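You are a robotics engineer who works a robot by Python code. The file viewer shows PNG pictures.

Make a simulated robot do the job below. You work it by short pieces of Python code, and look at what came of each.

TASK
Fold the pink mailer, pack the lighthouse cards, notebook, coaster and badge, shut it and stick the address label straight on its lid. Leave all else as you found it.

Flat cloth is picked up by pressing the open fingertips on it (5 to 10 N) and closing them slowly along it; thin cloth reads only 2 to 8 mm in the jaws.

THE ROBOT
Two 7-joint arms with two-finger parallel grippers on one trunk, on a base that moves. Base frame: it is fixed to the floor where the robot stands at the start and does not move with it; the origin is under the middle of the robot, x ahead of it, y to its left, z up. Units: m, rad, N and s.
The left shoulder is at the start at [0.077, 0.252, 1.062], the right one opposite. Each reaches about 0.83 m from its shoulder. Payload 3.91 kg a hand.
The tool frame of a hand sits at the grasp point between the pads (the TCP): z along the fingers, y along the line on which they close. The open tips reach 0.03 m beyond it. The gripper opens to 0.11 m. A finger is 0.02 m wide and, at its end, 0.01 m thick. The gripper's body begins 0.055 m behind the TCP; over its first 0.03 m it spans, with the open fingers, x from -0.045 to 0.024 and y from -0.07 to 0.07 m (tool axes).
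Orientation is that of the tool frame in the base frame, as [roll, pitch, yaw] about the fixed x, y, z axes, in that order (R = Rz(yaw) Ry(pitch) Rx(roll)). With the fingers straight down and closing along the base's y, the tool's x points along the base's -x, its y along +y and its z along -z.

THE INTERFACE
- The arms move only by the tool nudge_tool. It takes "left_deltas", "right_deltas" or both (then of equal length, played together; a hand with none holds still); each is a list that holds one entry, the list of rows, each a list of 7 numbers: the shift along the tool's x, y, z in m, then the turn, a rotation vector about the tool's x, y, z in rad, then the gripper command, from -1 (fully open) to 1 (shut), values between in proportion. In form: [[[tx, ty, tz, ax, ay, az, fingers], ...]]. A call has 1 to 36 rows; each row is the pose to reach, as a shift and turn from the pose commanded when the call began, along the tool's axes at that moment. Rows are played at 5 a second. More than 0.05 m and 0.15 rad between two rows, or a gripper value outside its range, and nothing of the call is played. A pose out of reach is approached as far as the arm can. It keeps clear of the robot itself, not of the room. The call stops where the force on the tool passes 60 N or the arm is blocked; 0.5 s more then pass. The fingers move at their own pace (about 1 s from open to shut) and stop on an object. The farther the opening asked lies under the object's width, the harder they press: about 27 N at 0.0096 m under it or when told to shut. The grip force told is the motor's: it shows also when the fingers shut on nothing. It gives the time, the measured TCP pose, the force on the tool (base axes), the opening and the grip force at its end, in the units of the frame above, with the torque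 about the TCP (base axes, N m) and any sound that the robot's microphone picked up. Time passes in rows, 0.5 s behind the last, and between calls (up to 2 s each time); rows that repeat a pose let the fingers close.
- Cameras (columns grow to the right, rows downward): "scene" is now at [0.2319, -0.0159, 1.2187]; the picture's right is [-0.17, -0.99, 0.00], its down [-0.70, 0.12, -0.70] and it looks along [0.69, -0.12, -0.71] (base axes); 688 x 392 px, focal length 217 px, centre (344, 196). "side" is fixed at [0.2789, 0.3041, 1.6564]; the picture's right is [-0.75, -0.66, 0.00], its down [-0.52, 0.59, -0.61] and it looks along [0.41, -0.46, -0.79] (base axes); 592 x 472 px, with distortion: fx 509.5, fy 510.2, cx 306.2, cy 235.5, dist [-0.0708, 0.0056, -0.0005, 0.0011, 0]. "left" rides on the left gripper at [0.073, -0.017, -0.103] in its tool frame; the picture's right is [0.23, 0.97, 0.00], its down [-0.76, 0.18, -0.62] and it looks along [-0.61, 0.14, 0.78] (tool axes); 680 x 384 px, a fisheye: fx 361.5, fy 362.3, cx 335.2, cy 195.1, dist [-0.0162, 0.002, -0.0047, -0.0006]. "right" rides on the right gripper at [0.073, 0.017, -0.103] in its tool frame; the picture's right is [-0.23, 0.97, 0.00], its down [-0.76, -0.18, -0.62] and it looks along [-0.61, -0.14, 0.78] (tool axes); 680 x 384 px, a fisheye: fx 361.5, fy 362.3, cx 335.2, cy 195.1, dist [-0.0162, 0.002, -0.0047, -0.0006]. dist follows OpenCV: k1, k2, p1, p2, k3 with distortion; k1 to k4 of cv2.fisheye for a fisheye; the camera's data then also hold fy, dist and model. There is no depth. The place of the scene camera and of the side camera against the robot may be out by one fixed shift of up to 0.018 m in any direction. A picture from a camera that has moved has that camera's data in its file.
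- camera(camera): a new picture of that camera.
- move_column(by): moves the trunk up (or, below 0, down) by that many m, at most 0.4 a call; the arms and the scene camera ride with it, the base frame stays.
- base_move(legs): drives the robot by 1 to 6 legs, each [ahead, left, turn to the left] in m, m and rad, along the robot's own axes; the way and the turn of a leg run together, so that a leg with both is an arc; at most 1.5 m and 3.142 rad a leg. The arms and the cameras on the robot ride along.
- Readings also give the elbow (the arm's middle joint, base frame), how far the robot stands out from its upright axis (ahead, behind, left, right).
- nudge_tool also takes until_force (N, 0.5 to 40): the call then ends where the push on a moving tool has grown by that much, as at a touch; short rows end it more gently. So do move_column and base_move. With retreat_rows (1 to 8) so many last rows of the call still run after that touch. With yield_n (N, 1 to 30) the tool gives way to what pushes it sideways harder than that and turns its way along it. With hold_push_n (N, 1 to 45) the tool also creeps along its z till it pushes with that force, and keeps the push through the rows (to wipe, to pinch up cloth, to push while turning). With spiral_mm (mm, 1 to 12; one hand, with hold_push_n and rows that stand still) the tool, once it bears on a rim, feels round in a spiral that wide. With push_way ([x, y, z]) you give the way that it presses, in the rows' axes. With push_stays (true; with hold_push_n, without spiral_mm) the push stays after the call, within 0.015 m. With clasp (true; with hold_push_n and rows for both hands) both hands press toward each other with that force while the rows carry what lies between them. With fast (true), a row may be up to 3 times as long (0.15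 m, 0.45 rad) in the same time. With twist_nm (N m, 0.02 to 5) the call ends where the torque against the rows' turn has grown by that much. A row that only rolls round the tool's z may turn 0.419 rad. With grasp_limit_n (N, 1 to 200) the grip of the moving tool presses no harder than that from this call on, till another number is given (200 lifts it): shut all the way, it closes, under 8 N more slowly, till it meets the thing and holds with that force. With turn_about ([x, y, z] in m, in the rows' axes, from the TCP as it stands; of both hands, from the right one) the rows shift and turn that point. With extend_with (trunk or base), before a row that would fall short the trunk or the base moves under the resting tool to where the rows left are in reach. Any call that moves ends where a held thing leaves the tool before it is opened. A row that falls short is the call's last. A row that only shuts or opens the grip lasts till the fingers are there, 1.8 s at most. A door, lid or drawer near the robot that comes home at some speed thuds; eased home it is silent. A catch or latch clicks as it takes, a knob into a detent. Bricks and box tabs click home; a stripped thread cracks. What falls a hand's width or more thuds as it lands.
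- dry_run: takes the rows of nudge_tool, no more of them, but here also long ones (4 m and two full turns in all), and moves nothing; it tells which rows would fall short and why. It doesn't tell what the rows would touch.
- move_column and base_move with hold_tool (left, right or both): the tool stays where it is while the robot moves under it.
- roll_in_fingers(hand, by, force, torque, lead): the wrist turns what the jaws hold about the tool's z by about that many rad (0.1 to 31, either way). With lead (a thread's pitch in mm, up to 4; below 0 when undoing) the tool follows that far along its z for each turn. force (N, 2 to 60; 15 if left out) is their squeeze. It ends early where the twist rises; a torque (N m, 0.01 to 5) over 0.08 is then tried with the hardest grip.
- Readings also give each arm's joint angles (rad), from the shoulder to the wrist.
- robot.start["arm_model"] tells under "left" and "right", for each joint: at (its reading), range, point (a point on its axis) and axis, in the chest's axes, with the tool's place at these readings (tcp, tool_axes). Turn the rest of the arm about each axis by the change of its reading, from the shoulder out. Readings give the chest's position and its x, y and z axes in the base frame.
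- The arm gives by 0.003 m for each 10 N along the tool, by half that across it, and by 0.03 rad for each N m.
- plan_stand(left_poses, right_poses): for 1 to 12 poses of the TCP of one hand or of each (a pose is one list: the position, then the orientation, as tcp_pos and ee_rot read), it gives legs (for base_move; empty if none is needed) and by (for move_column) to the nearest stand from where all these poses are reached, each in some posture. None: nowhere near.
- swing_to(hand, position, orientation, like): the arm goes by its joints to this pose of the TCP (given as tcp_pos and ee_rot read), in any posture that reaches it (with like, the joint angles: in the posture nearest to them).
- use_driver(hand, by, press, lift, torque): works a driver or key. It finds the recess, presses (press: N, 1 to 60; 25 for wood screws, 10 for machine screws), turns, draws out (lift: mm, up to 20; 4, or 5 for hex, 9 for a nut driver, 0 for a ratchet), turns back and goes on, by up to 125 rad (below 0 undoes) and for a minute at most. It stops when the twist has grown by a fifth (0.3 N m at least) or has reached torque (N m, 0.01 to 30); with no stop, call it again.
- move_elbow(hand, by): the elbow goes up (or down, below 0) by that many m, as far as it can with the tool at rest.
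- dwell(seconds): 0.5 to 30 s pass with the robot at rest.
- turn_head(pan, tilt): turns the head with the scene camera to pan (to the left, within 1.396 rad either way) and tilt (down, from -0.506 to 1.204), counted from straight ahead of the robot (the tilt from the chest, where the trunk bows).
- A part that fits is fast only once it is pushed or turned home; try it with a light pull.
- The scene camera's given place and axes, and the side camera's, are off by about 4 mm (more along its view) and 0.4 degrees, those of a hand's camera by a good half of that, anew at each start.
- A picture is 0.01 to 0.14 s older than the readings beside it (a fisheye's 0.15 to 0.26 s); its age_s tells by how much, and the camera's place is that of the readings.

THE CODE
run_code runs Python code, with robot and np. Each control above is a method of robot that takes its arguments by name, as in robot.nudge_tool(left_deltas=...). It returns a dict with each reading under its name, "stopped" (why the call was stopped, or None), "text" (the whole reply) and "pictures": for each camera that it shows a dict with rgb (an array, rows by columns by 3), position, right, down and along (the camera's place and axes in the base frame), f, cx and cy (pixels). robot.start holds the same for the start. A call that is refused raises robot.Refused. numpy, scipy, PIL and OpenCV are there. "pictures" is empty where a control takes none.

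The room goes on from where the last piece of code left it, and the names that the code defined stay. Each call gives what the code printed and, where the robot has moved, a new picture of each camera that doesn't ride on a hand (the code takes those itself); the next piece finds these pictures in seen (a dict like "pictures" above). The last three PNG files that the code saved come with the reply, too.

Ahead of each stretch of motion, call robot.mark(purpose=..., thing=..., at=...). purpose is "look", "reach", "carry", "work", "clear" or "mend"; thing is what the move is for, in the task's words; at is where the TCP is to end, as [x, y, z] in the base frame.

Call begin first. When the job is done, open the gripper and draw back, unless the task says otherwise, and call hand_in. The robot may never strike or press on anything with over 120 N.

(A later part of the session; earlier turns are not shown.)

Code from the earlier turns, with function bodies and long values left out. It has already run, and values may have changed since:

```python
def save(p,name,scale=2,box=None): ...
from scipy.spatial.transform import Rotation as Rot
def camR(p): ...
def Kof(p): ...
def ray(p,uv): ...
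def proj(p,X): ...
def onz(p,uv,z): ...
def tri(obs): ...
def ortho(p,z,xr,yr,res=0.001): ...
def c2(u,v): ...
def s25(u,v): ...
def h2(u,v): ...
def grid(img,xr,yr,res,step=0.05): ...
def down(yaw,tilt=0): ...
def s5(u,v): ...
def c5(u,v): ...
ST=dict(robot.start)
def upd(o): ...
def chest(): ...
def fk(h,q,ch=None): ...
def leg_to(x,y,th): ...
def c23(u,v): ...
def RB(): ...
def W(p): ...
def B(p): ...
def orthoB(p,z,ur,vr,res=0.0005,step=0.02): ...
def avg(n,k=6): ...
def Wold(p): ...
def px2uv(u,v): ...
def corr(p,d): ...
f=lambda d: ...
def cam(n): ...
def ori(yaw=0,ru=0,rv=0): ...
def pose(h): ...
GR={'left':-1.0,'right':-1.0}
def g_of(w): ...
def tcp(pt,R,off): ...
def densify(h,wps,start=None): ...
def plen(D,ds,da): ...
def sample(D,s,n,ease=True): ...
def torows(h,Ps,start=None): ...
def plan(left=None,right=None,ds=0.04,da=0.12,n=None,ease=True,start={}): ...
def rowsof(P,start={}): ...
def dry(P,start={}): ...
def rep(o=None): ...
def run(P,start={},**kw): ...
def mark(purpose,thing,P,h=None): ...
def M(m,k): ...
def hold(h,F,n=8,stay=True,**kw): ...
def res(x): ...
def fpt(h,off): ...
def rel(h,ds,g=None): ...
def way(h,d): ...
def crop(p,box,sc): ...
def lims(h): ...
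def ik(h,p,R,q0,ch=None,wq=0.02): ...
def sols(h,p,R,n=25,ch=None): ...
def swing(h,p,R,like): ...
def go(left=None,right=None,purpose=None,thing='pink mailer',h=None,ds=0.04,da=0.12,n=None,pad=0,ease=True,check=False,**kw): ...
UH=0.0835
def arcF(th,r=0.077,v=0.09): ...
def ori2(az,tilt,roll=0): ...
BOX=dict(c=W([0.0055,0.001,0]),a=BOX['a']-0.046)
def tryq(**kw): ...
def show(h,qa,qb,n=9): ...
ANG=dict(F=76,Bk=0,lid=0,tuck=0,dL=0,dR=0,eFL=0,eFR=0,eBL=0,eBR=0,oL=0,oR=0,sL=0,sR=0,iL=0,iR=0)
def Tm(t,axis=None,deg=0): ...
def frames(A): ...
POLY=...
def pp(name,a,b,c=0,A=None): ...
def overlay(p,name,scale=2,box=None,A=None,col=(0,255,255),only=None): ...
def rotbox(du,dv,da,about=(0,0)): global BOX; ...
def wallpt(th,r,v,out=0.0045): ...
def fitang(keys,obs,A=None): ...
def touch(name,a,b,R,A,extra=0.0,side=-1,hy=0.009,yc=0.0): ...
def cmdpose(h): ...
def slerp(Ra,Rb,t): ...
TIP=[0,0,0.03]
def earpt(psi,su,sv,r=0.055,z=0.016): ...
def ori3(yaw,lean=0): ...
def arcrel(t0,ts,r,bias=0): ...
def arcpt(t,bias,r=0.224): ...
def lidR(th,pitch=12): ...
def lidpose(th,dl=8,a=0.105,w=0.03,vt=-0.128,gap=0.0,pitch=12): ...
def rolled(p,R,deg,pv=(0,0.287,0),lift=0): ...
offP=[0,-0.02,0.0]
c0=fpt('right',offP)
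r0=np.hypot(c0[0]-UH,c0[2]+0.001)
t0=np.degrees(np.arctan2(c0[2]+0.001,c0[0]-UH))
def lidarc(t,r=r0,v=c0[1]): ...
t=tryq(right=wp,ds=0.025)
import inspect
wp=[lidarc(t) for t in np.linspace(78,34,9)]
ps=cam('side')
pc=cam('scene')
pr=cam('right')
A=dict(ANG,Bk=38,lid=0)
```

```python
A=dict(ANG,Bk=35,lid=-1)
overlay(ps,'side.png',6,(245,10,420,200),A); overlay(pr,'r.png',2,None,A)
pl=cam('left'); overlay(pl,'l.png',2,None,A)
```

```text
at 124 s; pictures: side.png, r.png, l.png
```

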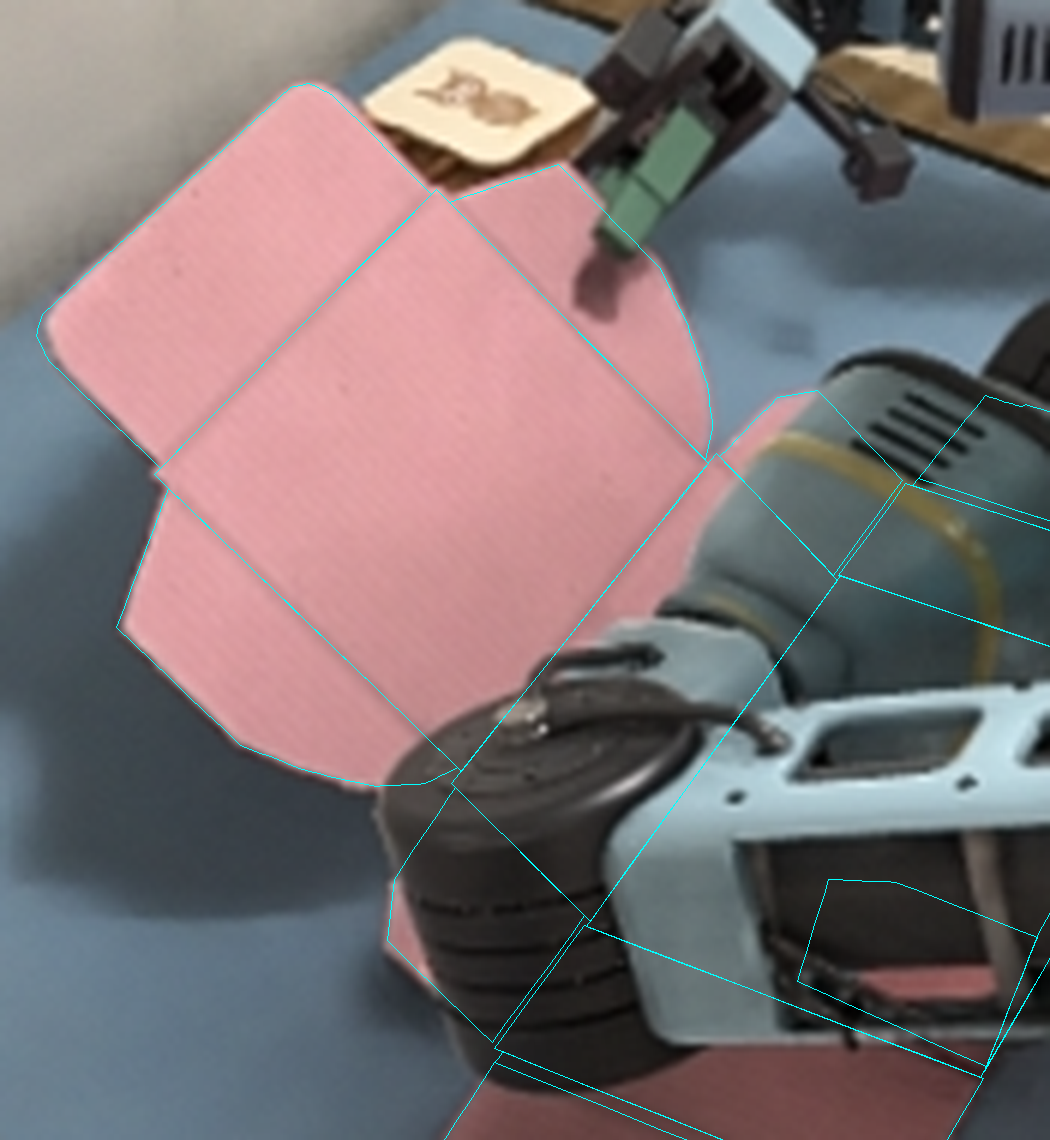

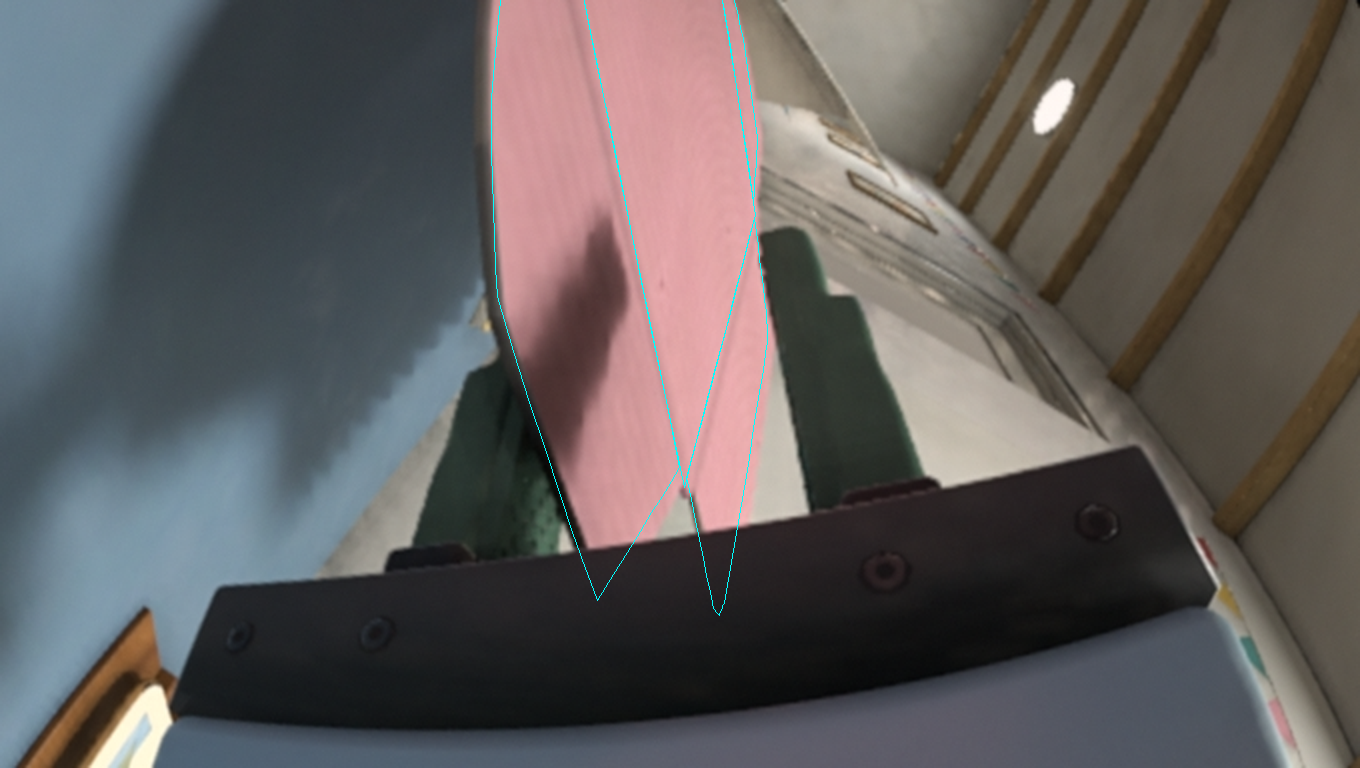

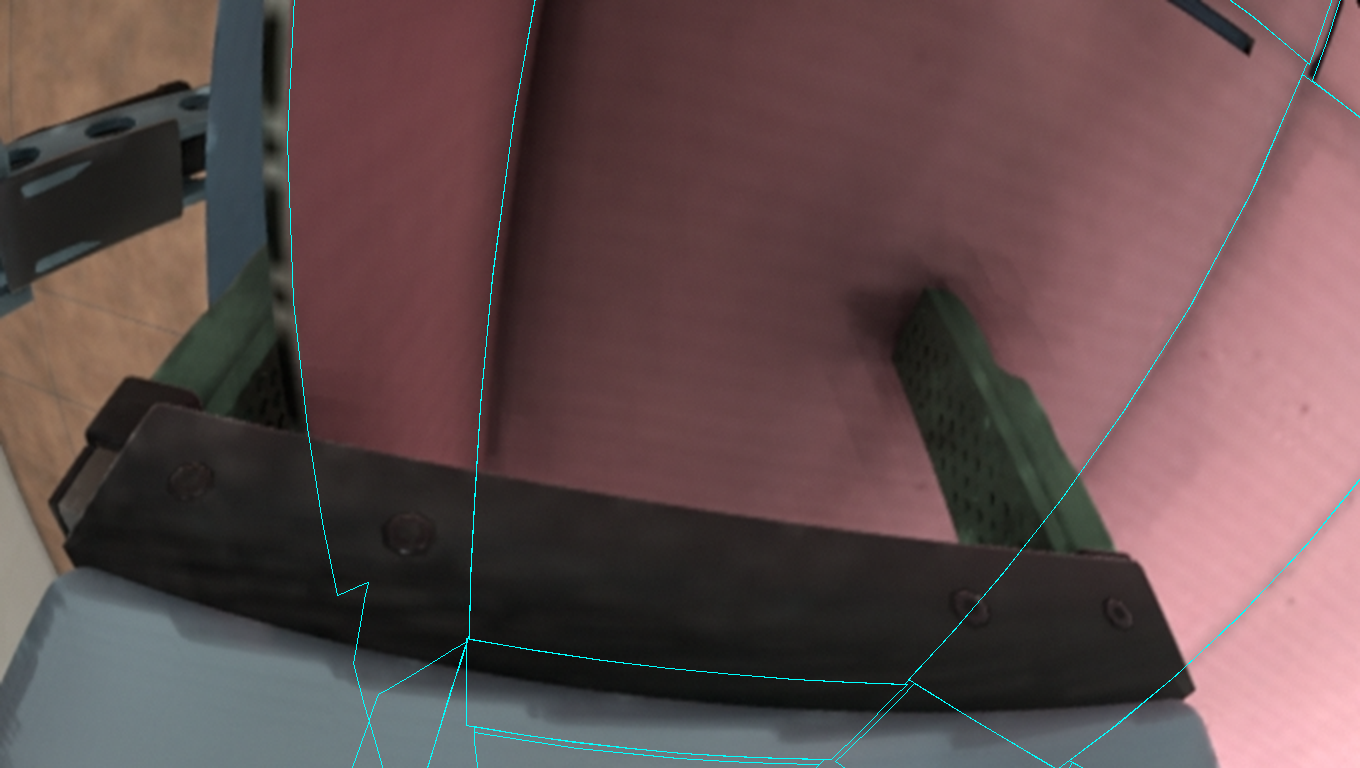

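```python
p_,R_=pose('right')
def totool(pic,uv,h,axis,val):
    p_,R_=pose(h); o=R_.inv().apply(np.array(pic['position'])-p_); d=R_.inv().apply(np.array(ray(pic,h2(uv))).reshape(-1,3)[-1])
    return (o+d*(val-o[axis])/d[axis]).round(4)
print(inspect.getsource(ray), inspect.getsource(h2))
```

```text
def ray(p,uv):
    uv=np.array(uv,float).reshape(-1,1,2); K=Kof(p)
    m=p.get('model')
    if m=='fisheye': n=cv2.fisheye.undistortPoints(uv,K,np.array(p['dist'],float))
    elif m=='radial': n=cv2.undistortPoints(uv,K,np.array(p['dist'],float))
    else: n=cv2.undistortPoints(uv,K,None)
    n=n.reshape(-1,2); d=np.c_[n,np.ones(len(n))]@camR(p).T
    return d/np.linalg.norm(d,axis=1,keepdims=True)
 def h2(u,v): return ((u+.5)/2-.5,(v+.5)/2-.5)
at 124 s; pictures: none, as the robot has not moved
```

```python
def totool(pic,uv,h,axis,val):
    p_,R_=pose(h); o=R_.inv().apply(np.array(pic['position'])-p_); d=R_.inv().apply(ray(pic,h2(*uv))[0])
    return (o+d*(val-o[axis])/d[axis]).round(4)
for uv in [(778,230),(808,228),(822,255),(830,295),(858,297),(890,400),(922,475),(808,510)]: print(uv,totool(pr,uv,'right',0,0.01))
for uv in [(218,588),(1138,447),(1218,590),(172,712)]: print(uv,totool(pr,uv,'right',0,0.024))
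from matplotlib.path import Path as MPath
```

```text
(778, 230) [0.01   0.0245 0.0267]
(808, 228) [0.01   0.0303 0.0251]
(822, 255) [0.01   0.031  0.0134]
(830, 295) [ 0.01    0.0298 -0.0004]
(858, 297) [ 0.01    0.0342 -0.0026]
(890, 400) [ 0.01   0.033 -0.029]
(922, 475) [ 0.01    0.0337 -0.0436]
(808, 510) [ 0.01    0.0192 -0.0456]
(218, 588) [ 0.024  -0.0528 -0.0585]
(1138, 447) [ 0.024   0.0529 -0.059 ]
(1218, 590) [ 0.024   0.0529 -0.0769]
(172, 712) [ 0.024  -0.0519 -0.077 ]
Traceback (most recent call last):
  File "code81", line 6, in <module>
    from matplotlib.path import Path as MPath
ModuleNotFoundError: No module named 'matplotlib'
at 124 s; pictures: none, as the robot has not moved
```

```python
def boxpts(x,y,z,d=0.004):
    g=[np.linspace(a,b,max(2,int(np.ceil(abs(b-a)/d))+1)) for a,b in(x,y,z)]
    X,Y,Z=np.meshgrid(*g,indexing='ij'); m=np.zeros(X.shape,bool); m[[0,-1]]=1; m[:,[0,-1]]=1; m[:,:,[0,-1]]=1
    return np.c_[X[m],Y[m],Z[m]]
_F=np.vstack([boxpts((-.01,.01),(0,.01),(0,.03),.002),boxpts((-.01,.01),(0,.014),(-.055,0),.002)])
_C=boxpts((-.016,.016),(0,.016),(-.07,-.053))
_B=np.vstack([boxpts((-.045,.024),(-.054,.054),(-.085,-.056)),boxpts((-.045,.035),(-.054,.054),(-.13,-.085),.006)])
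_t=np.linspace(0,2*np.pi,24,endpoint=False)
_Wr=np.array([[0.048*np.cos(t),0.048*np.sin(t),z] for z in np.arange(-.29,-.13,.01) for t in _t])
def handpts(h,p,R,w):
    s=-1 if h=='left' else 1
    P={'f+':_F+[0,w/2,0],'f-':_F*[1,-1,1]-[0,w/2,0],'body':np.vstack([_B,_C+[0,w/2,0],_C*[1,-1,1]-[0,w/2,0]]),
       'cam':np.vstack([boxpts((.058,.098),(s*.017-.022,s*.017+.022),(-.135,-.092),.006),boxpts((.03,.07),(-.01,.02),(-.15,-.125),.008)]),'wrist':_Wr}
    Rb=RB().inv(); return {k:Rb.apply(p+R.apply(v)-BOX['c']) for k,v in P.items()}
def polyd(Q,pl):
    pl=np.array(pl,float); a=pl; b=np.roll(pl,-1,0); ab=b-a
    t=np.clip(((Q[:,None]-a)*ab).sum(2)/(ab*ab).sum(1),0,1); d=np.linalg.norm(Q[:,None]-a-t[...,None]*ab,axis=2).min(1)
    y=Q[:,1:2]; c=((a[:,1]>y)!=(b[:,1]>y))&(Q[:,0:1]<ab[:,0]*(y-a[:,1])/(ab[:,1]+1e-12)+a[:,0])
    return np.where(c.sum(1)%2==1,0,d)
TH=0.0027
def pand(Pb,T,pl):
    L=(Pb-T[:3,3])@T[:3,:3]; d=polyd(L[:,:2],pl); return np.hypot(d,np.maximum(np.abs(L[:,2]+TH/2)-TH/2,0)),L,d
def clear(h,p,R,w,A,skip=(),other=None,lim=0.012):
    H=handpts(h,p,R,w); T=frames(A); out={}
    for k,Pb in H.items():
        if Pb[:,2].min()+0.003<lim: out[k+'/table']=Pb[:,2].min()+0.003
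        for n_,pl in POLY.items():
            if (k[0],n_) in skip or n_ in skip: continue
            d=pand(Pb[::2] if k[0]=='f' else Pb,T[n_],pl)[0].min()
            if d<lim: out[k+'/'+n_]=d
    if other is not None:
        from scipy.spatial import cKDTree
        O=np.vstack(list(handpts(*other).values())); d=cKDTree(O[::3]).query(np.vstack(list(H.values()))[::3])[0].min()
        if d<0.04: out['other']=d
    return {k:round(float(v)*1000) for k,v in out.items()}
def lay(h,name,a,b,R,w,A,side=-1,fing=('f+','f-'),off=(0,0,0.03),extra=0.0):
    "TCP with tool point off over panel point (a,b), slid along the panel's normal until the finger just touches that face"
    T=frames(A)[name]; p=tcp(W((T@np.array([a,b,0,1]))[:3]),R,off); H=handpts(h,p,R,w); Pb=np.vstack([H[k] for k in fing])
    _,L,d=pand(Pb,T,POLY[name]); z=L[d<=1e-4,2]
    s=(-TH-z.max()+extra) if side<0 else (-z.min()-extra)
    return p+RB().apply(T[:3,2])*s
def oriz(hb,xh):
    "box frame: hb points from the fingertips to the wrist, xh is roughly where the camera is"
    z=-np.array(hb,float); z/=np.linalg.norm(z); x=np.array(xh,float); x-=z*(x@z); x/=np.linalg.norm(x)
    return RB()*Rot.from_matrix(np.c_[x,np.cross(z,x),z])
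def curhand(h): return (h,*pose(h),ST[h+'_width'])
def bearstroke(h,beta,A0):
    s=-1 if h=='right' else 1; name='eB'+('R' if s<0 else 'L'); be=np.radians(beta)
    av=np.array([np.cos(be),0,np.sin(be)]); nv=np.array([-np.sin(be),0,np.cos(be)]); ov=np.array([0,s,0.]); out=[]
    for psi in (0,15,30,50,70,90,110,130,150,162,172):
        f=np.clip((psi-20)/140,0,1); phi=np.radians(28+37*f)
        hb=ov*np.cos(phi)+nv*np.sin(phi)+av*(0.27+0.05*f)
        R=oriz(hb,[-1,0,0.0]); A=dict(A0,Bk=beta); A[name]=psi
        r=np.interp(psi,[0,30,90,172],[0.066,0.06,0.056,0.056])
        out.append((lay(h,name,0.05,s*r,R,0,A),R,A))
    return out
ANG.update(Bk=32,lid=-2)
S=bearstroke('right',32,ANG)
for p,R,A in S: print(A['eBR'],B(p+R.apply(TIP)),clear('right',p,R,0,A,skip=(('f','eBR'),),other=curhand('left')))
```

```text
0 [ 0.1387 -0.1888  0.006 ] {'f+/table': 9, 'f-/table': 0, 'body/table': 8}
15 [ 0.1275 -0.1888  0.0239] {}
30 [ 0.1175 -0.1829  0.0399] {}
50 [ 0.1073 -0.1722  0.0563] {}
70 [ 0.0998 -0.1551  0.0683] {}
90 [ 0.0962 -0.1338  0.074 ] {}
110 [ 0.0964 -0.1122  0.0737] {}
130 [ 0.1004 -0.0931  0.0673] {}
150 [ 0.108  -0.0776  0.0551] {}
162 [ 0.1135 -0.0715  0.0463] {}
172 [ 0.1174 -0.0685  0.0401] {'f-/Bk': 11}
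at 124 s; pictures: none, as the robot has not moved
```

```python
def bearstroke(h,beta,A0,a0=0.057,psis=(0,15,30,50,70,90,110,130,150,162,172),give=3):
    s=-1 if h=='right' else 1; name='eB'+('R' if s<0 else 'L'); out=[]
    for psi in psis:
        bb=beta-give*np.clip((psi-60)/80,-0.7,1)*(psi>0); be=np.radians(bb)
        av=np.array([np.cos(be),0,np.sin(be)]); nv=np.array([-np.sin(be),0,np.cos(be)]); ov=np.array([0,s,0.])
        f=np.clip((psi-20)/140,0,1); phi=np.radians(26+39*f)
        hb=ov*np.cos(phi)+nv*np.sin(phi)+av*(0.27+0.05*f)
        R=oriz(hb,[-1,0,0.0]); A=dict(A0,Bk=bb); A[name]=psi
        r=np.interp(psi,[0,30,90,172],[0.070,0.06,0.054,0.056])
        out.append((lay(h,name,a0,s*r,R,0,A),R,A))
    return out
S=bearstroke('right',30,ANG)
for p,R,A in S[:2]: print(A['eBR'],B(p+R.apply(TIP)),clear('right',p,R,0,A,skip=(('f','eBR'),),other=curhand('left')))
p0,R0,_=S[0]
pa,Ra=lidarc(30,v=c0[1]-0.012); pb,Rb_=lidarc(27,v=c0[1]-0.06)
pre=tcp(W([0.142,-0.228,0.03]),R0,TIP)
wp=[(pa,Ra,GR['right']),(pb,Rb_,GR['right']),(pre,R0,1.0)]
P=go(right=wp,check=True,ds=0.03)
for p,R,g in P['right']: print(B(p+R.apply(TIP)),round(g,2),clear('right',p,R,(1-g)*0.055,dict(ANG,Bk=30)))
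```

```text
0 [ 0.1439 -0.1928  0.0094] {'f-/table': 4, 'body/table': 8}
15 [ 0.1329 -0.1905  0.0285] {}
8 rows
every row is in reach
[ 0.228  -0.1473  0.0981] 0.27 {'f-/dR': 0}
[ 0.2308 -0.1731  0.094 ] 0.27 {'f-/dR': 4}
[ 0.2267 -0.1943  0.0866] 0.32 {}
[ 0.208  -0.2017  0.0738] 0.48 {}
[ 0.1891 -0.2092  0.061 ] 0.63 {}
[ 0.1712 -0.2163  0.0491] 0.77 {}
[ 0.1553 -0.2227  0.0386] 0.9 {}
[ 0.142 -0.228  0.03 ] 1.0 {}
at 124 s; pictures: scene, side
```

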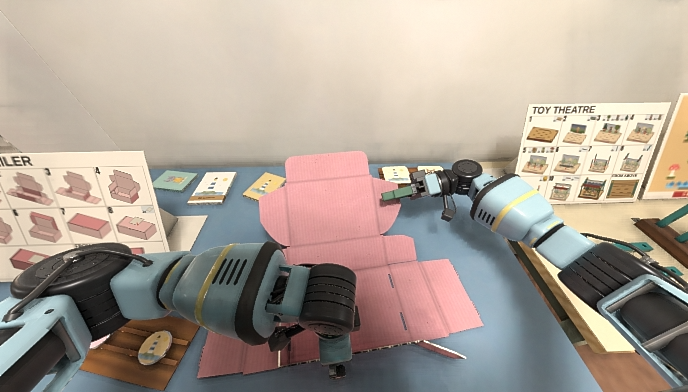

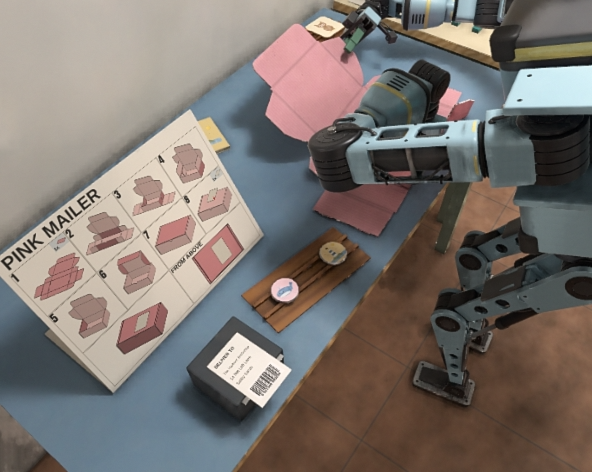

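```python
go(right=wp,ds=0.03,purpose='reach',thing='pink mailer',pad=1)
ps=cam('side'); pr=cam('right')
A=dict(ANG,Bk=34,lid=-1)
overlay(ps,'side.png',5,(245,10,440,200),A); overlay(pr,'r.png',2,None,A)
```

```text
> right joints allow a turn about the tool's z of: [3.316, -3.142]
l tcp [-0.049   0.0261  0.0285] tip [-0.0489  0.026  -0.0015] F [-2.5  2.5 21.7] T [ 0.1  -1.18  0.21] w 0.1094 q [ 1.59  0.22 -1.69  2.04  1.13 -1.57  0.25]
r tcp [ 0.1435 -0.2535  0.0443] tip [ 0.1431 -0.2275  0.0293] F [ 0.  -0.3 -0.5] T [-0.02  0.01 -0.02] w 0.0 q [ 1.11  1.   -0.94  1.4   2.26 -1.2  -0.03]
at 126 s; pictures: scene, side, side.png, r.png
```

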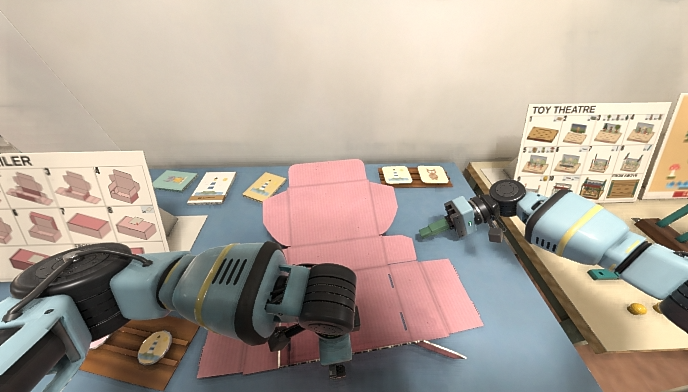

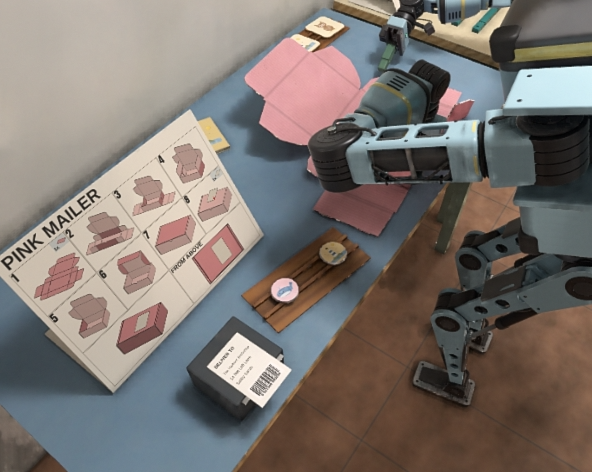

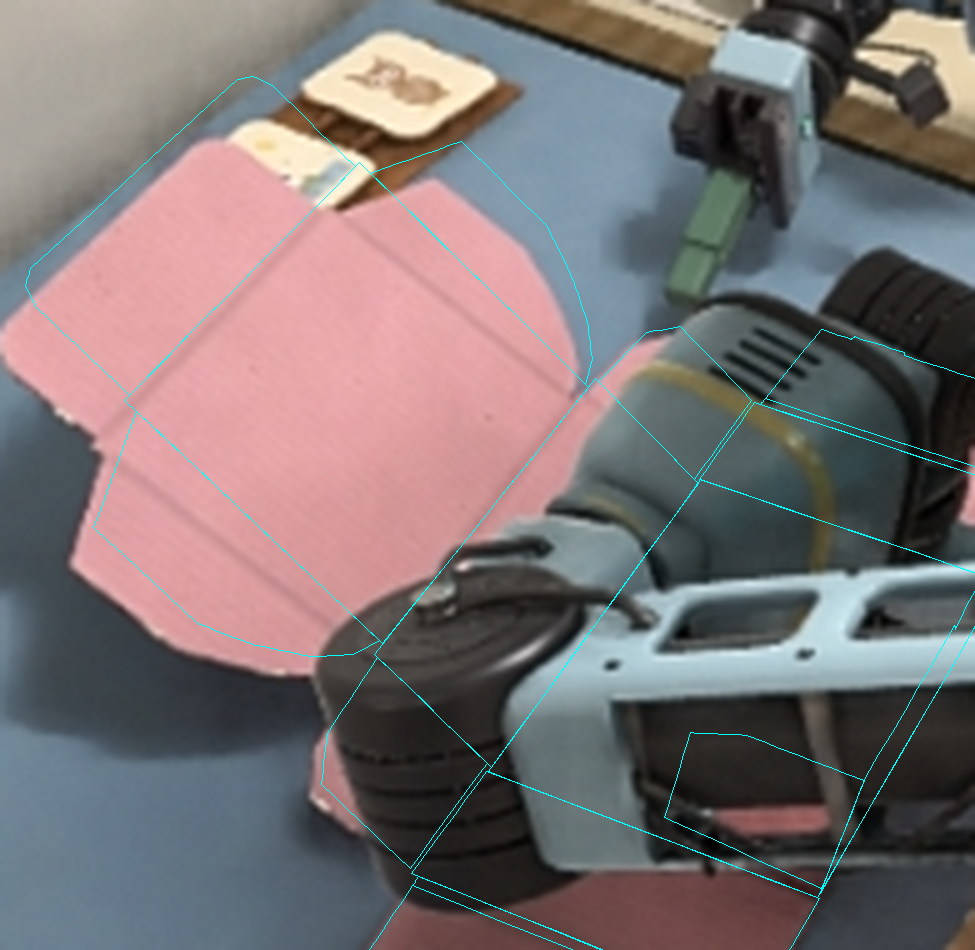

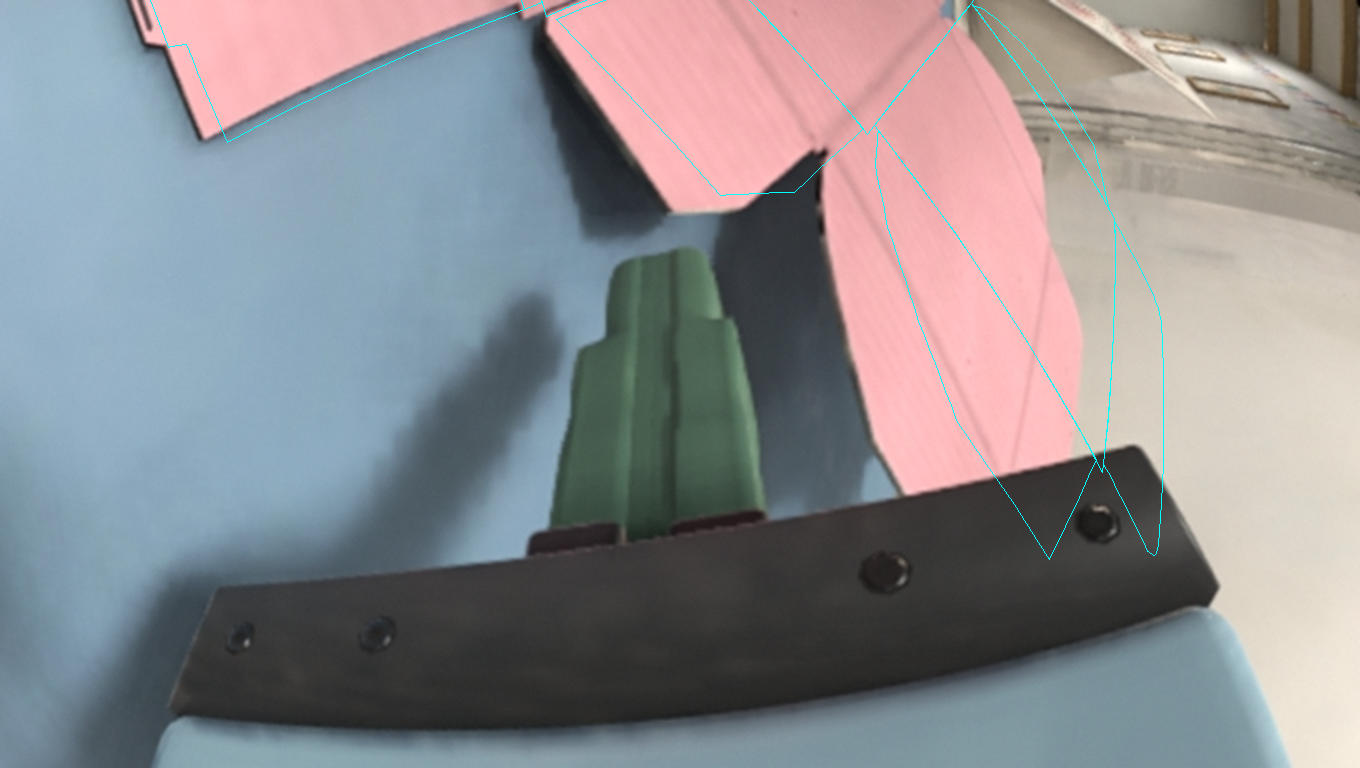

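```python
ps=cam('side'); pr=cam('right'); pc=cam('scene')
def sp(u,v,sc,bx): return ((u+.5)/sc-.5+bx[0],(v+.5)/sc-.5+bx[1])
obs=[(ps,('dL',0.134,0.068),sp(71,564,5,(245,10))),(ps,('dR',0.134,-0.068),sp(438,179,5,(245,10))),(ps,('eBL',0.059,0.079),sp(309,799,5,(245,10)))]
fa=fitang(['Bk','lid'],obs)
A=dict(ANG,**fa)
overlay(pr,'r.png',2,None,A); overlay(pc,'scene.png',4,(240,140,520,392),A)
for nm,uv,z in (('wing corner',(204,138),0),('tab',(147,42),0),('ear low',(547,18),0.001)): print(nm,B(np.ravel(onz(pr,h2(*uv),BOX['c'][2]+z))))
```

```text
{'Bk': np.float64(20.2), 'lid': np.float64(8.0)} [ 0.  -0.2 -0.4 -0.1 -0.   0.1]
wing corner [ 0.0753 -0.2882  0.    ]
tab [ 0.0565 -0.2908  0.    ]
ear low [ 0.0848 -0.204   0.001 ]
at 126 s; pictures: r.png, scene.png
```

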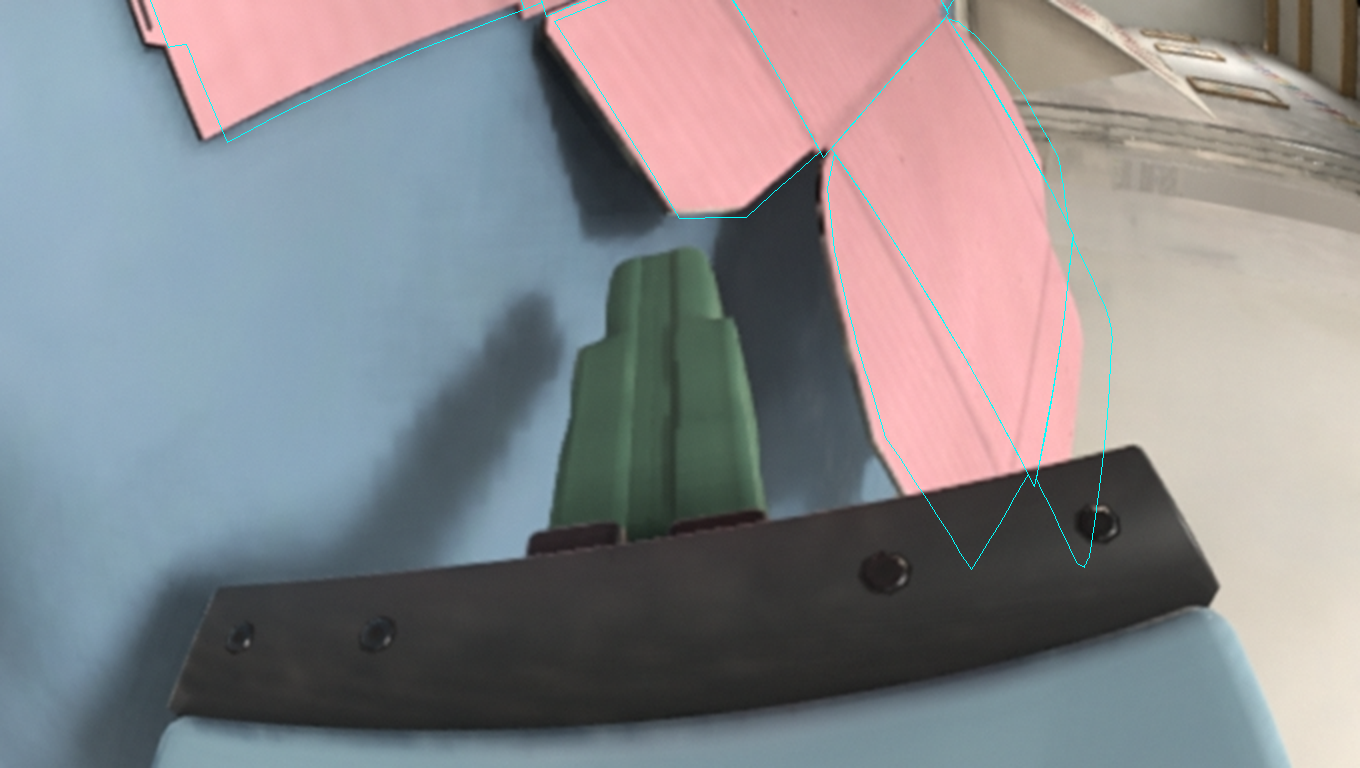

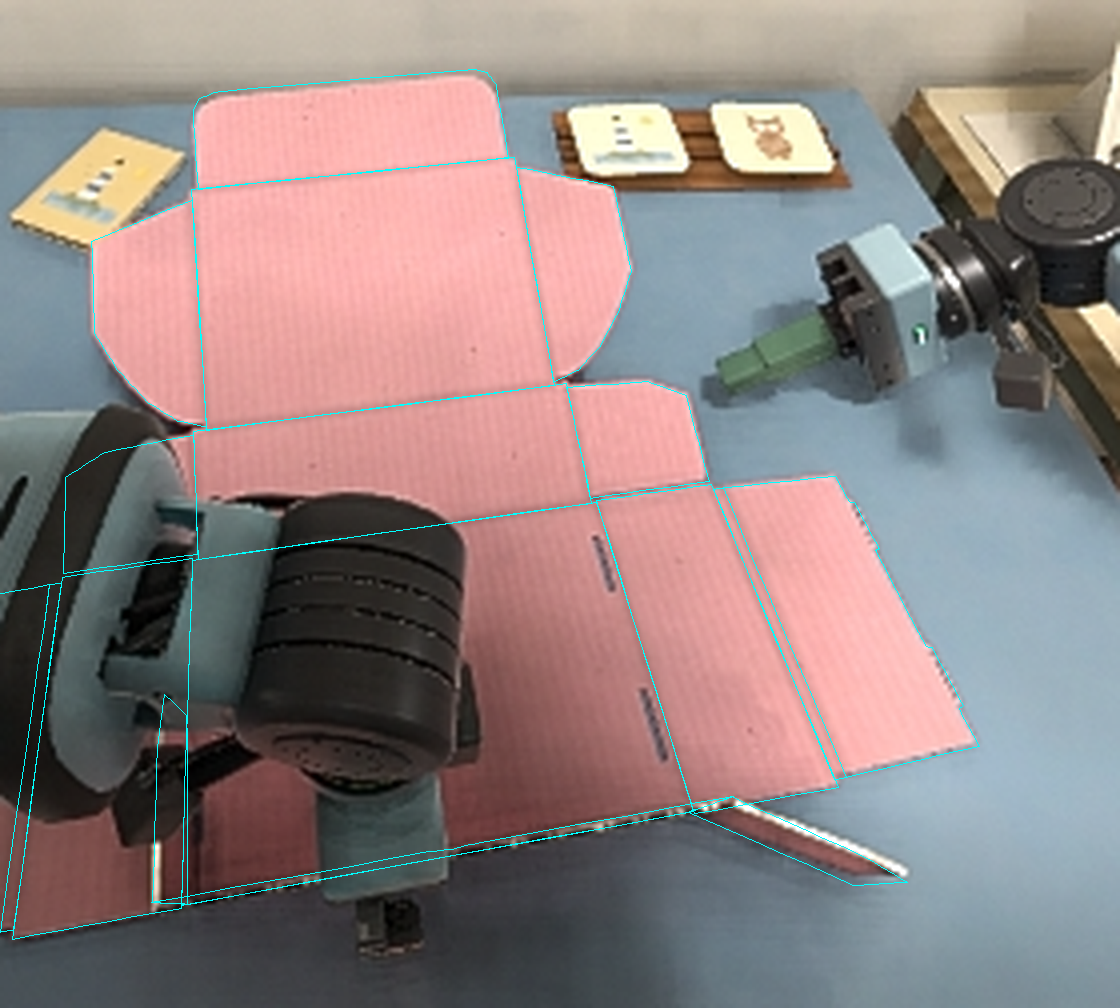

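```python
ANG.update(Bk=20.5,lid=7)
WE=0.045
def bearstroke(h,A0,a0=0.052,psis=(0,10,30,50,70,90,110,130,150),b0=20.5,w=WE,bet=None):
    s=-1 if h=='right' else 1; name='eB'+('R' if s<0 else 'L'); out=[]; fg='f-' if s<0 else 'f+'
    for psi in psis:
        bb=bet if bet is not None else b0+np.interp(psi,[0,10,30,60,90,130,150,170],[0,8,10,6,0,-8,-11,-12]); be=np.radians(bb)
        av=np.array([np.cos(be),0,np.sin(be)]); nv=np.array([-np.sin(be),0,np.cos(be)]); ov=np.array([0,s,0.])
        f=np.clip((psi-15)/145,0,1); phi=np.radians(23+45*f)
        hb=ov*np.cos(phi)+nv*np.sin(phi)+av*np.interp(psi,[0,150],[0.2,0.1])
        R=oriz(hb,[-1,0,0.0]); A=dict(A0,Bk=bb); A[name]=psi
        r=np.interp(psi,[0,10,30,90,172],[0.068,0.064,0.06,0.055,0.056])
        out.append((lay(h,name,a0,s*r,R,w,A,fing=(fg,),off=(0,s*w/2,0.03)),R,A))
    return out
S=bearstroke('right',ANG)
for p,R,A in S: print(A['eBR'],round(A['Bk']),B(p+R.apply([0,-WE/2,0.03])),clear('right',p,R,WE,A,other=curhand('left')))
print(tryq(right=[(p,R,g_of(WE)) for p,R,A in S]))
```

```text
0 20 [ 0.1358 -0.1908  0.0086] {'f-/table': 2, 'f-/eBR': 0}
10 28 [ 0.1288 -0.1876  0.0255] {'f-/eBR': 0}
30 30 [ 0.1162 -0.1783  0.0469] {'f-/eBR': 0}
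50 28 [ 0.1104 -0.1649  0.0604] {'f-/eBR': 1}
70 24 [ 0.1094 -0.1467  0.0685] {'f-/eBR': 1}
90 20 [ 0.1129 -0.1263  0.0697] {'f-/eBR': 1}
110 16 [ 0.1183 -0.1065  0.0655] {'f-/eBR': 2}
130 12 [ 0.1246 -0.0897  0.0549] {'f-/eBR': 2}
150 10 [ 0.1297 -0.0763  0.0392] {'f-/eBR': 2}
9 rows: every row is in reach
at 126 s; pictures: scene, side
```

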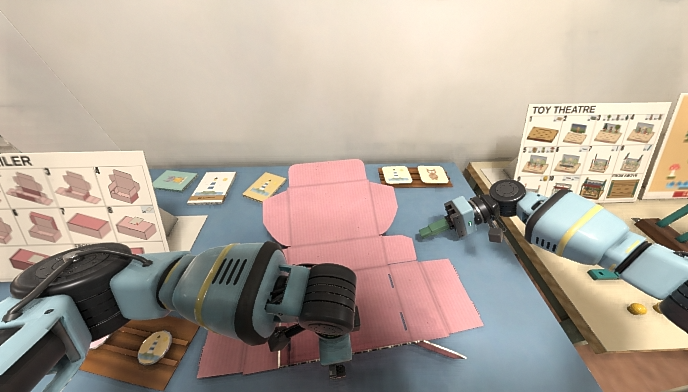

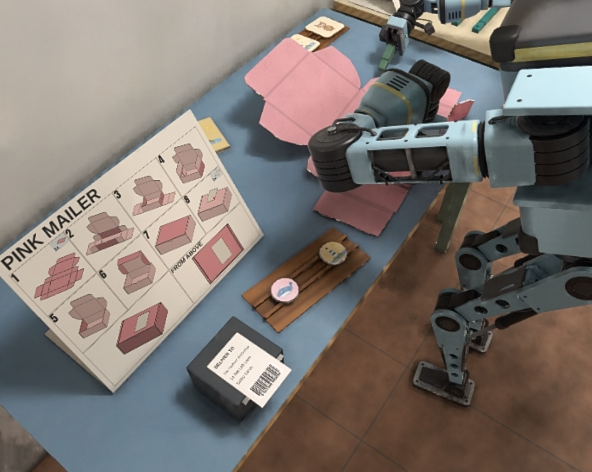

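```python
g=g_of(WE); p0,R0,_=S[0]
up=np.array([0,0,0.001])
wp=[(p0+RB().apply([0,-0.024,0.002]),R0,g),(p0+up,R0,g)]
P1=plan(right=wp,ds=0.012,da=0.1,n=4,ease=False)['right']
P2=plan(right=[(p,R,g) for p,R,A in S[1:]],n=12,ease=False,start={'right':(p0+up,R0)})['right']
P1=[(p,R,g) for p,R,_ in P1]; P2=[(p,R,g) for p,R,_ in P2]
P={'right':P1+P2+P2[-1:]}
mark('work','pink mailer',P); run(P)
pr=cam('right'); pc=cam('scene'); ps=cam('side')
A=S[-1][2]
overlay(pr,'r.png',2,None,A); overlay(pc,'scene.png',4,(240,140,520,392),A); overlay(ps,'side.png',5,(235,10,440,200),A)
```

```text
> right joints allow a turn about the tool's z of: [1.92, -4.014]
l tcp [-0.049   0.0261  0.0285] tip [-0.0489  0.026  -0.0015] F [-1.5  3.3 21.8] T [ 0.12 -1.18  0.18] w 0.1095 q [ 1.59  0.22 -1.69  2.04  1.13 -1.57  0.25]
r tcp [ 0.1268 -0.0686  0.0773] tip [ 0.1283 -0.0561  0.0501] F [ 0.4 -0.5  1.5] T [-0.04 -0.03  0.02] w 0.0445 q [ 1.51  0.71 -1.3   1.86  1.37 -1.2   1.09]
at 130 s; pictures: scene, side, r.png, scene.png, side.png
```

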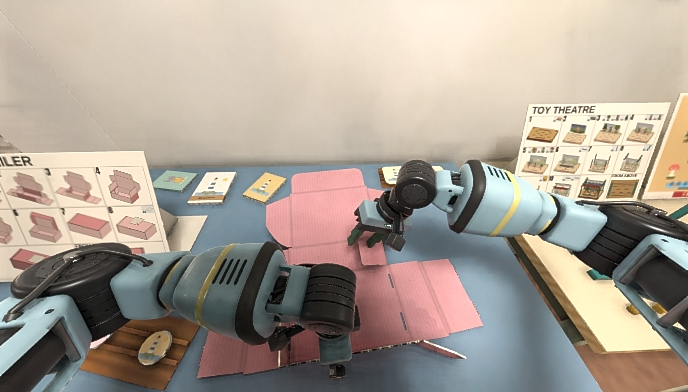

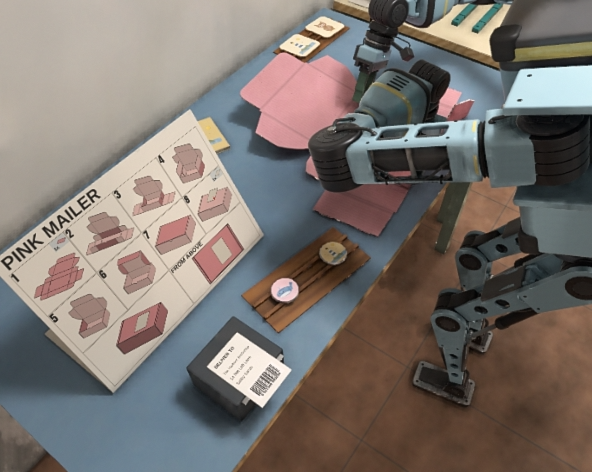

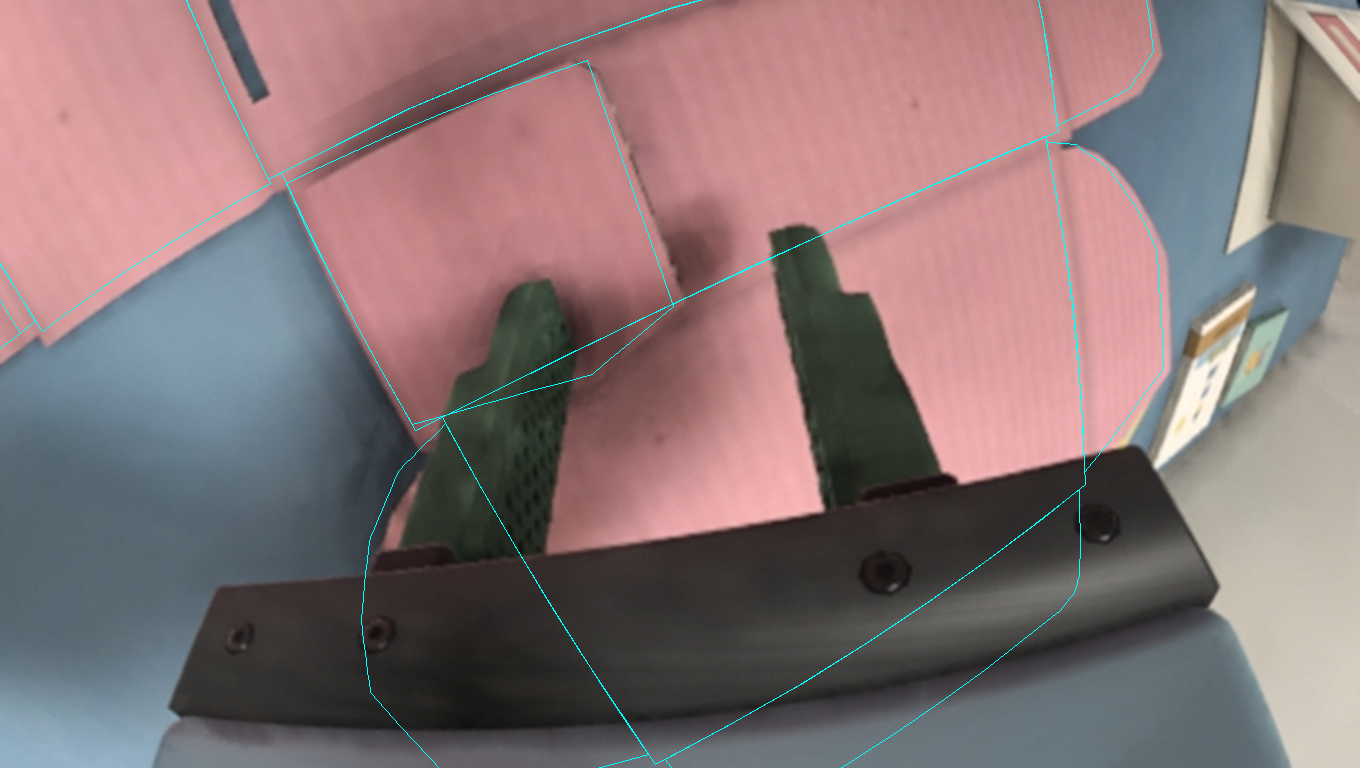

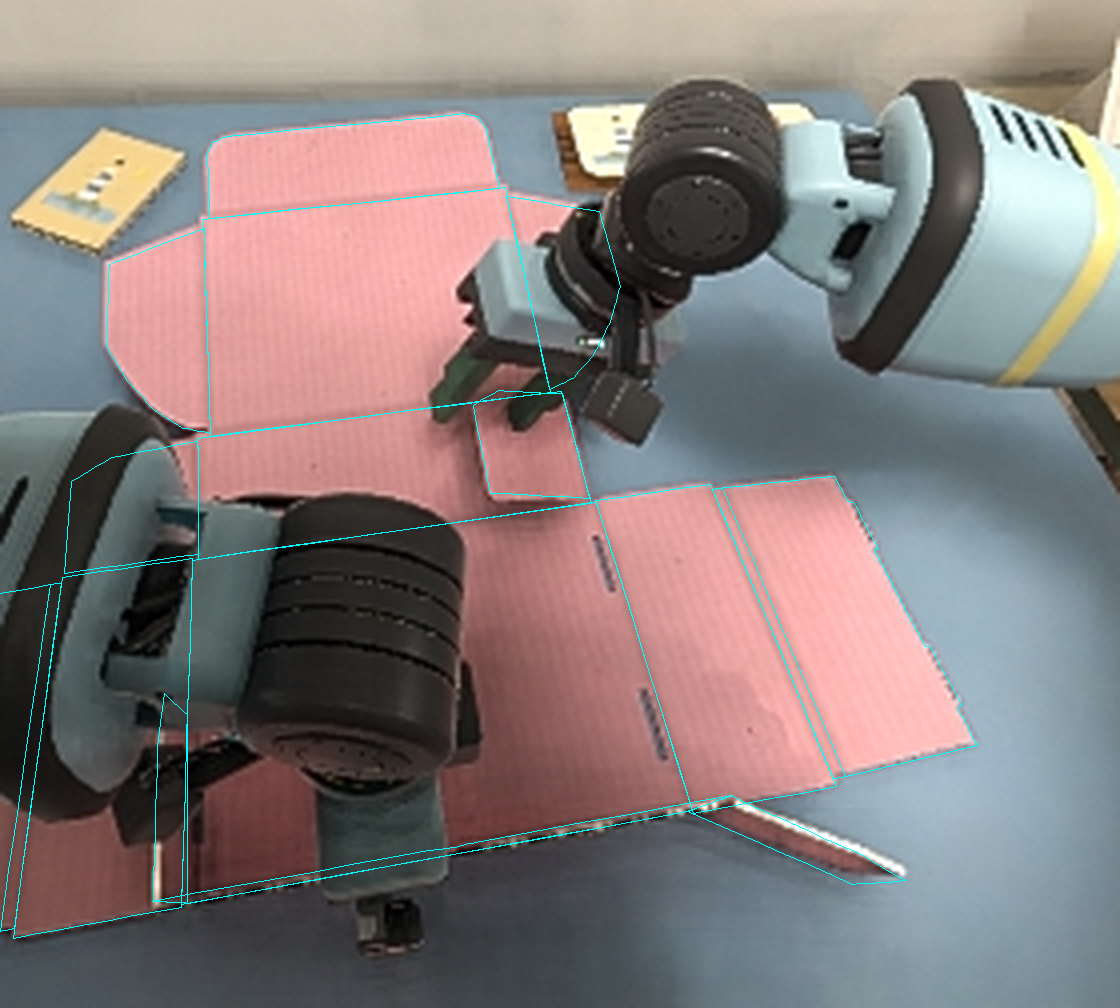

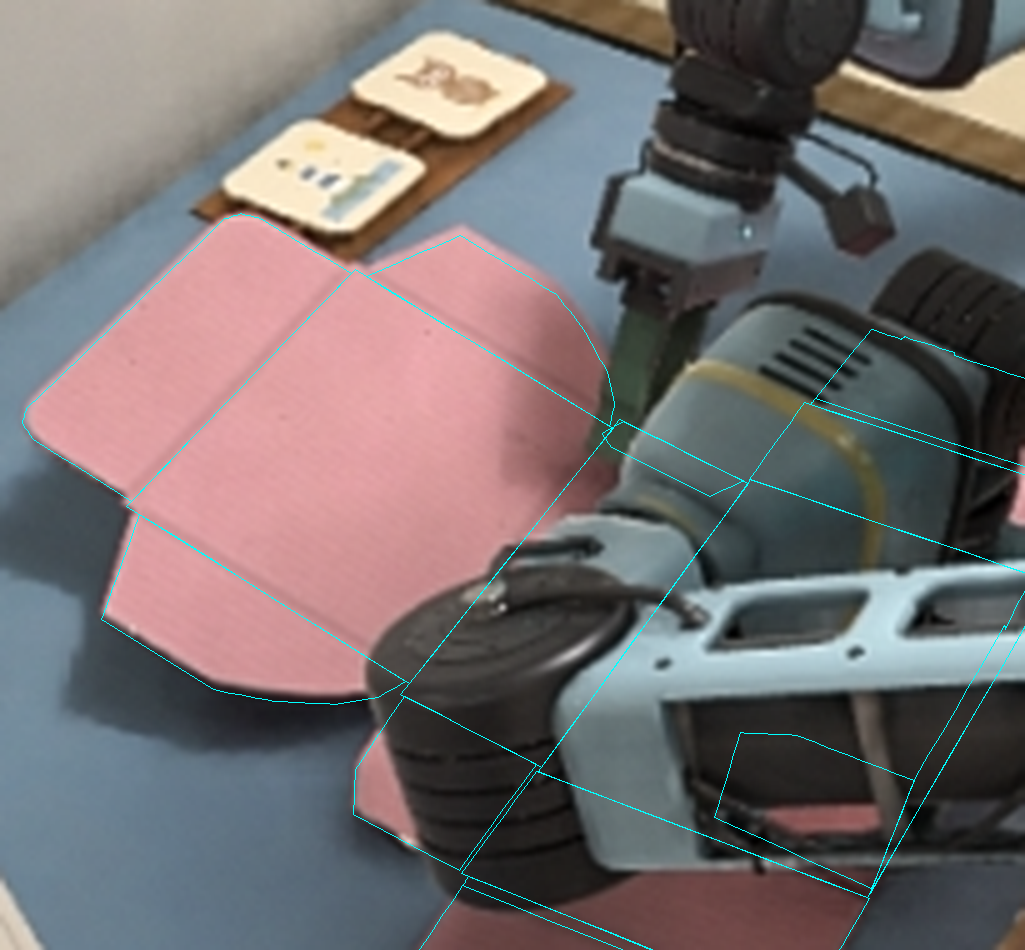

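```python
ch=ST['chest'] if 'chest' in ST else None
print([k for k in ST])
def fearstroke(Rf,psis=(-30,-10,15,40,65,90,115,140,155,167),z=0.024):
    out=[]
    for psi in psis:
        F=np.interp(psi,[-30,-10,40,90,140,167],[84,89,88,82,78,77]); A=dict(ANG,F=F,eFR=psi,eBR=88)
        R=Rf(psi); r=0.055
        zz=r*np.sin(np.radians(psi))*np.cos(np.radians(F))
        out.append((lay('right','eFR',-(z-zz),-r,R,0,A),R,A))
    return out
for yaw,ru,rv in ((90,20,0),(90,30,0),(90,35,10),(90,45,0),(90,20,20),(0,30,0)):
    R=ori(yaw,ru,rv); Sf=fearstroke(lambda p:R)
    st_=(tcp(earpt(-58,-1,-1,z=0.024),R,TIP),R)
    print(yaw,ru,rv,tryq(right=[(st_[0]+[0,0,0.09],R),st_]+[(p,R) for p,R,A in Sf]))
```

```text
['stopped', 'text', 'time_s', 'left_tcp_pos', 'left_ee_rot', 'left_contact_force', 'left_wrist_torque', 'left_width', 'left_gripper_force', 'left_joint angles', 'left_elbow', 'right_tcp_pos', 'right_ee_rot', 'right_contact_force', 'right_wrist_torque', 'right_width', 'right_gripper_force', 'right_joint angles', 'right_elbow', 'trunk travel left (down, up)', 'robot x, y, heading', 'stands out', 'chest position', 'chest axes', 'head pan, tilt', 'pictures', 'arm_model', "left joints allow a turn about the tool's z of", "right joints allow a turn about the tool's z of", 'left_mean force', 'left_still pressing with', 'right_mean force', 'stopped in row 9 (right hand)', 'stopped in row 2 (right hand)', 'stopped in row 5 (right hand)', 'right_still pressing with', 'stopped in row 5 (left hand)', 'stopped in row 4 (left hand)']
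90 20 0 22 rows: right hand would fall short: row 10, 11, 12, 13, 14, 15, 16, 17 (row 10: joint 4 at its end (1 is at the shoulder); short by 0.011 m and 0.052 rad; another posture of the arm reaches the last pose; with extend_with the robot looks
90 30 0 22 rows: right hand would fall short: row 10, 11, 12, 13, 14, 15, 16, 17 (row 10: joint 4 at its end (1 is at the shoulder); short by 0.014 m and 0.07 rad; another posture of the arm reaches the last pose; with extend_with the robot looks 
90 35 10 21 rows: right hand would fall short: row 11, 12, 13, 14, 15 (row 11: joint 4 at its end (1 is at the shoulder); short by 0.028 m and 0.14 rad; another posture of the arm reaches the last pose; with extend_with the robot looks for a place 
90 45 0 22 rows: right hand would fall short: row 10, 11, 12, 13, 14, 15 (row 10: joint 4 at its end (1 is at the shoulder); short by 0.011 m and 0.052 rad; another posture of the arm reaches the last pose; with extend_with the robot looks for a p
90 20 20 22 rows: right hand would fall short: row 12, 13 (row 12: joint 4 at its end (1 is at the shoulder); short by 0.004 m and 0.017 rad; another posture of the arm reaches the last pose; with extend_with the robot looks for a place from which 
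0 30 0 15 rows: right hand would fall short: row 6, 7, 8, 9, 10 (row 6: joint 4 at its end (1 is at the shoulder); short by 0.039 m and 0.017 rad; another posture of the arm reaches the last pose; with extend_with the robot looks for a place from
at 130 s; pictures: scene, side
```

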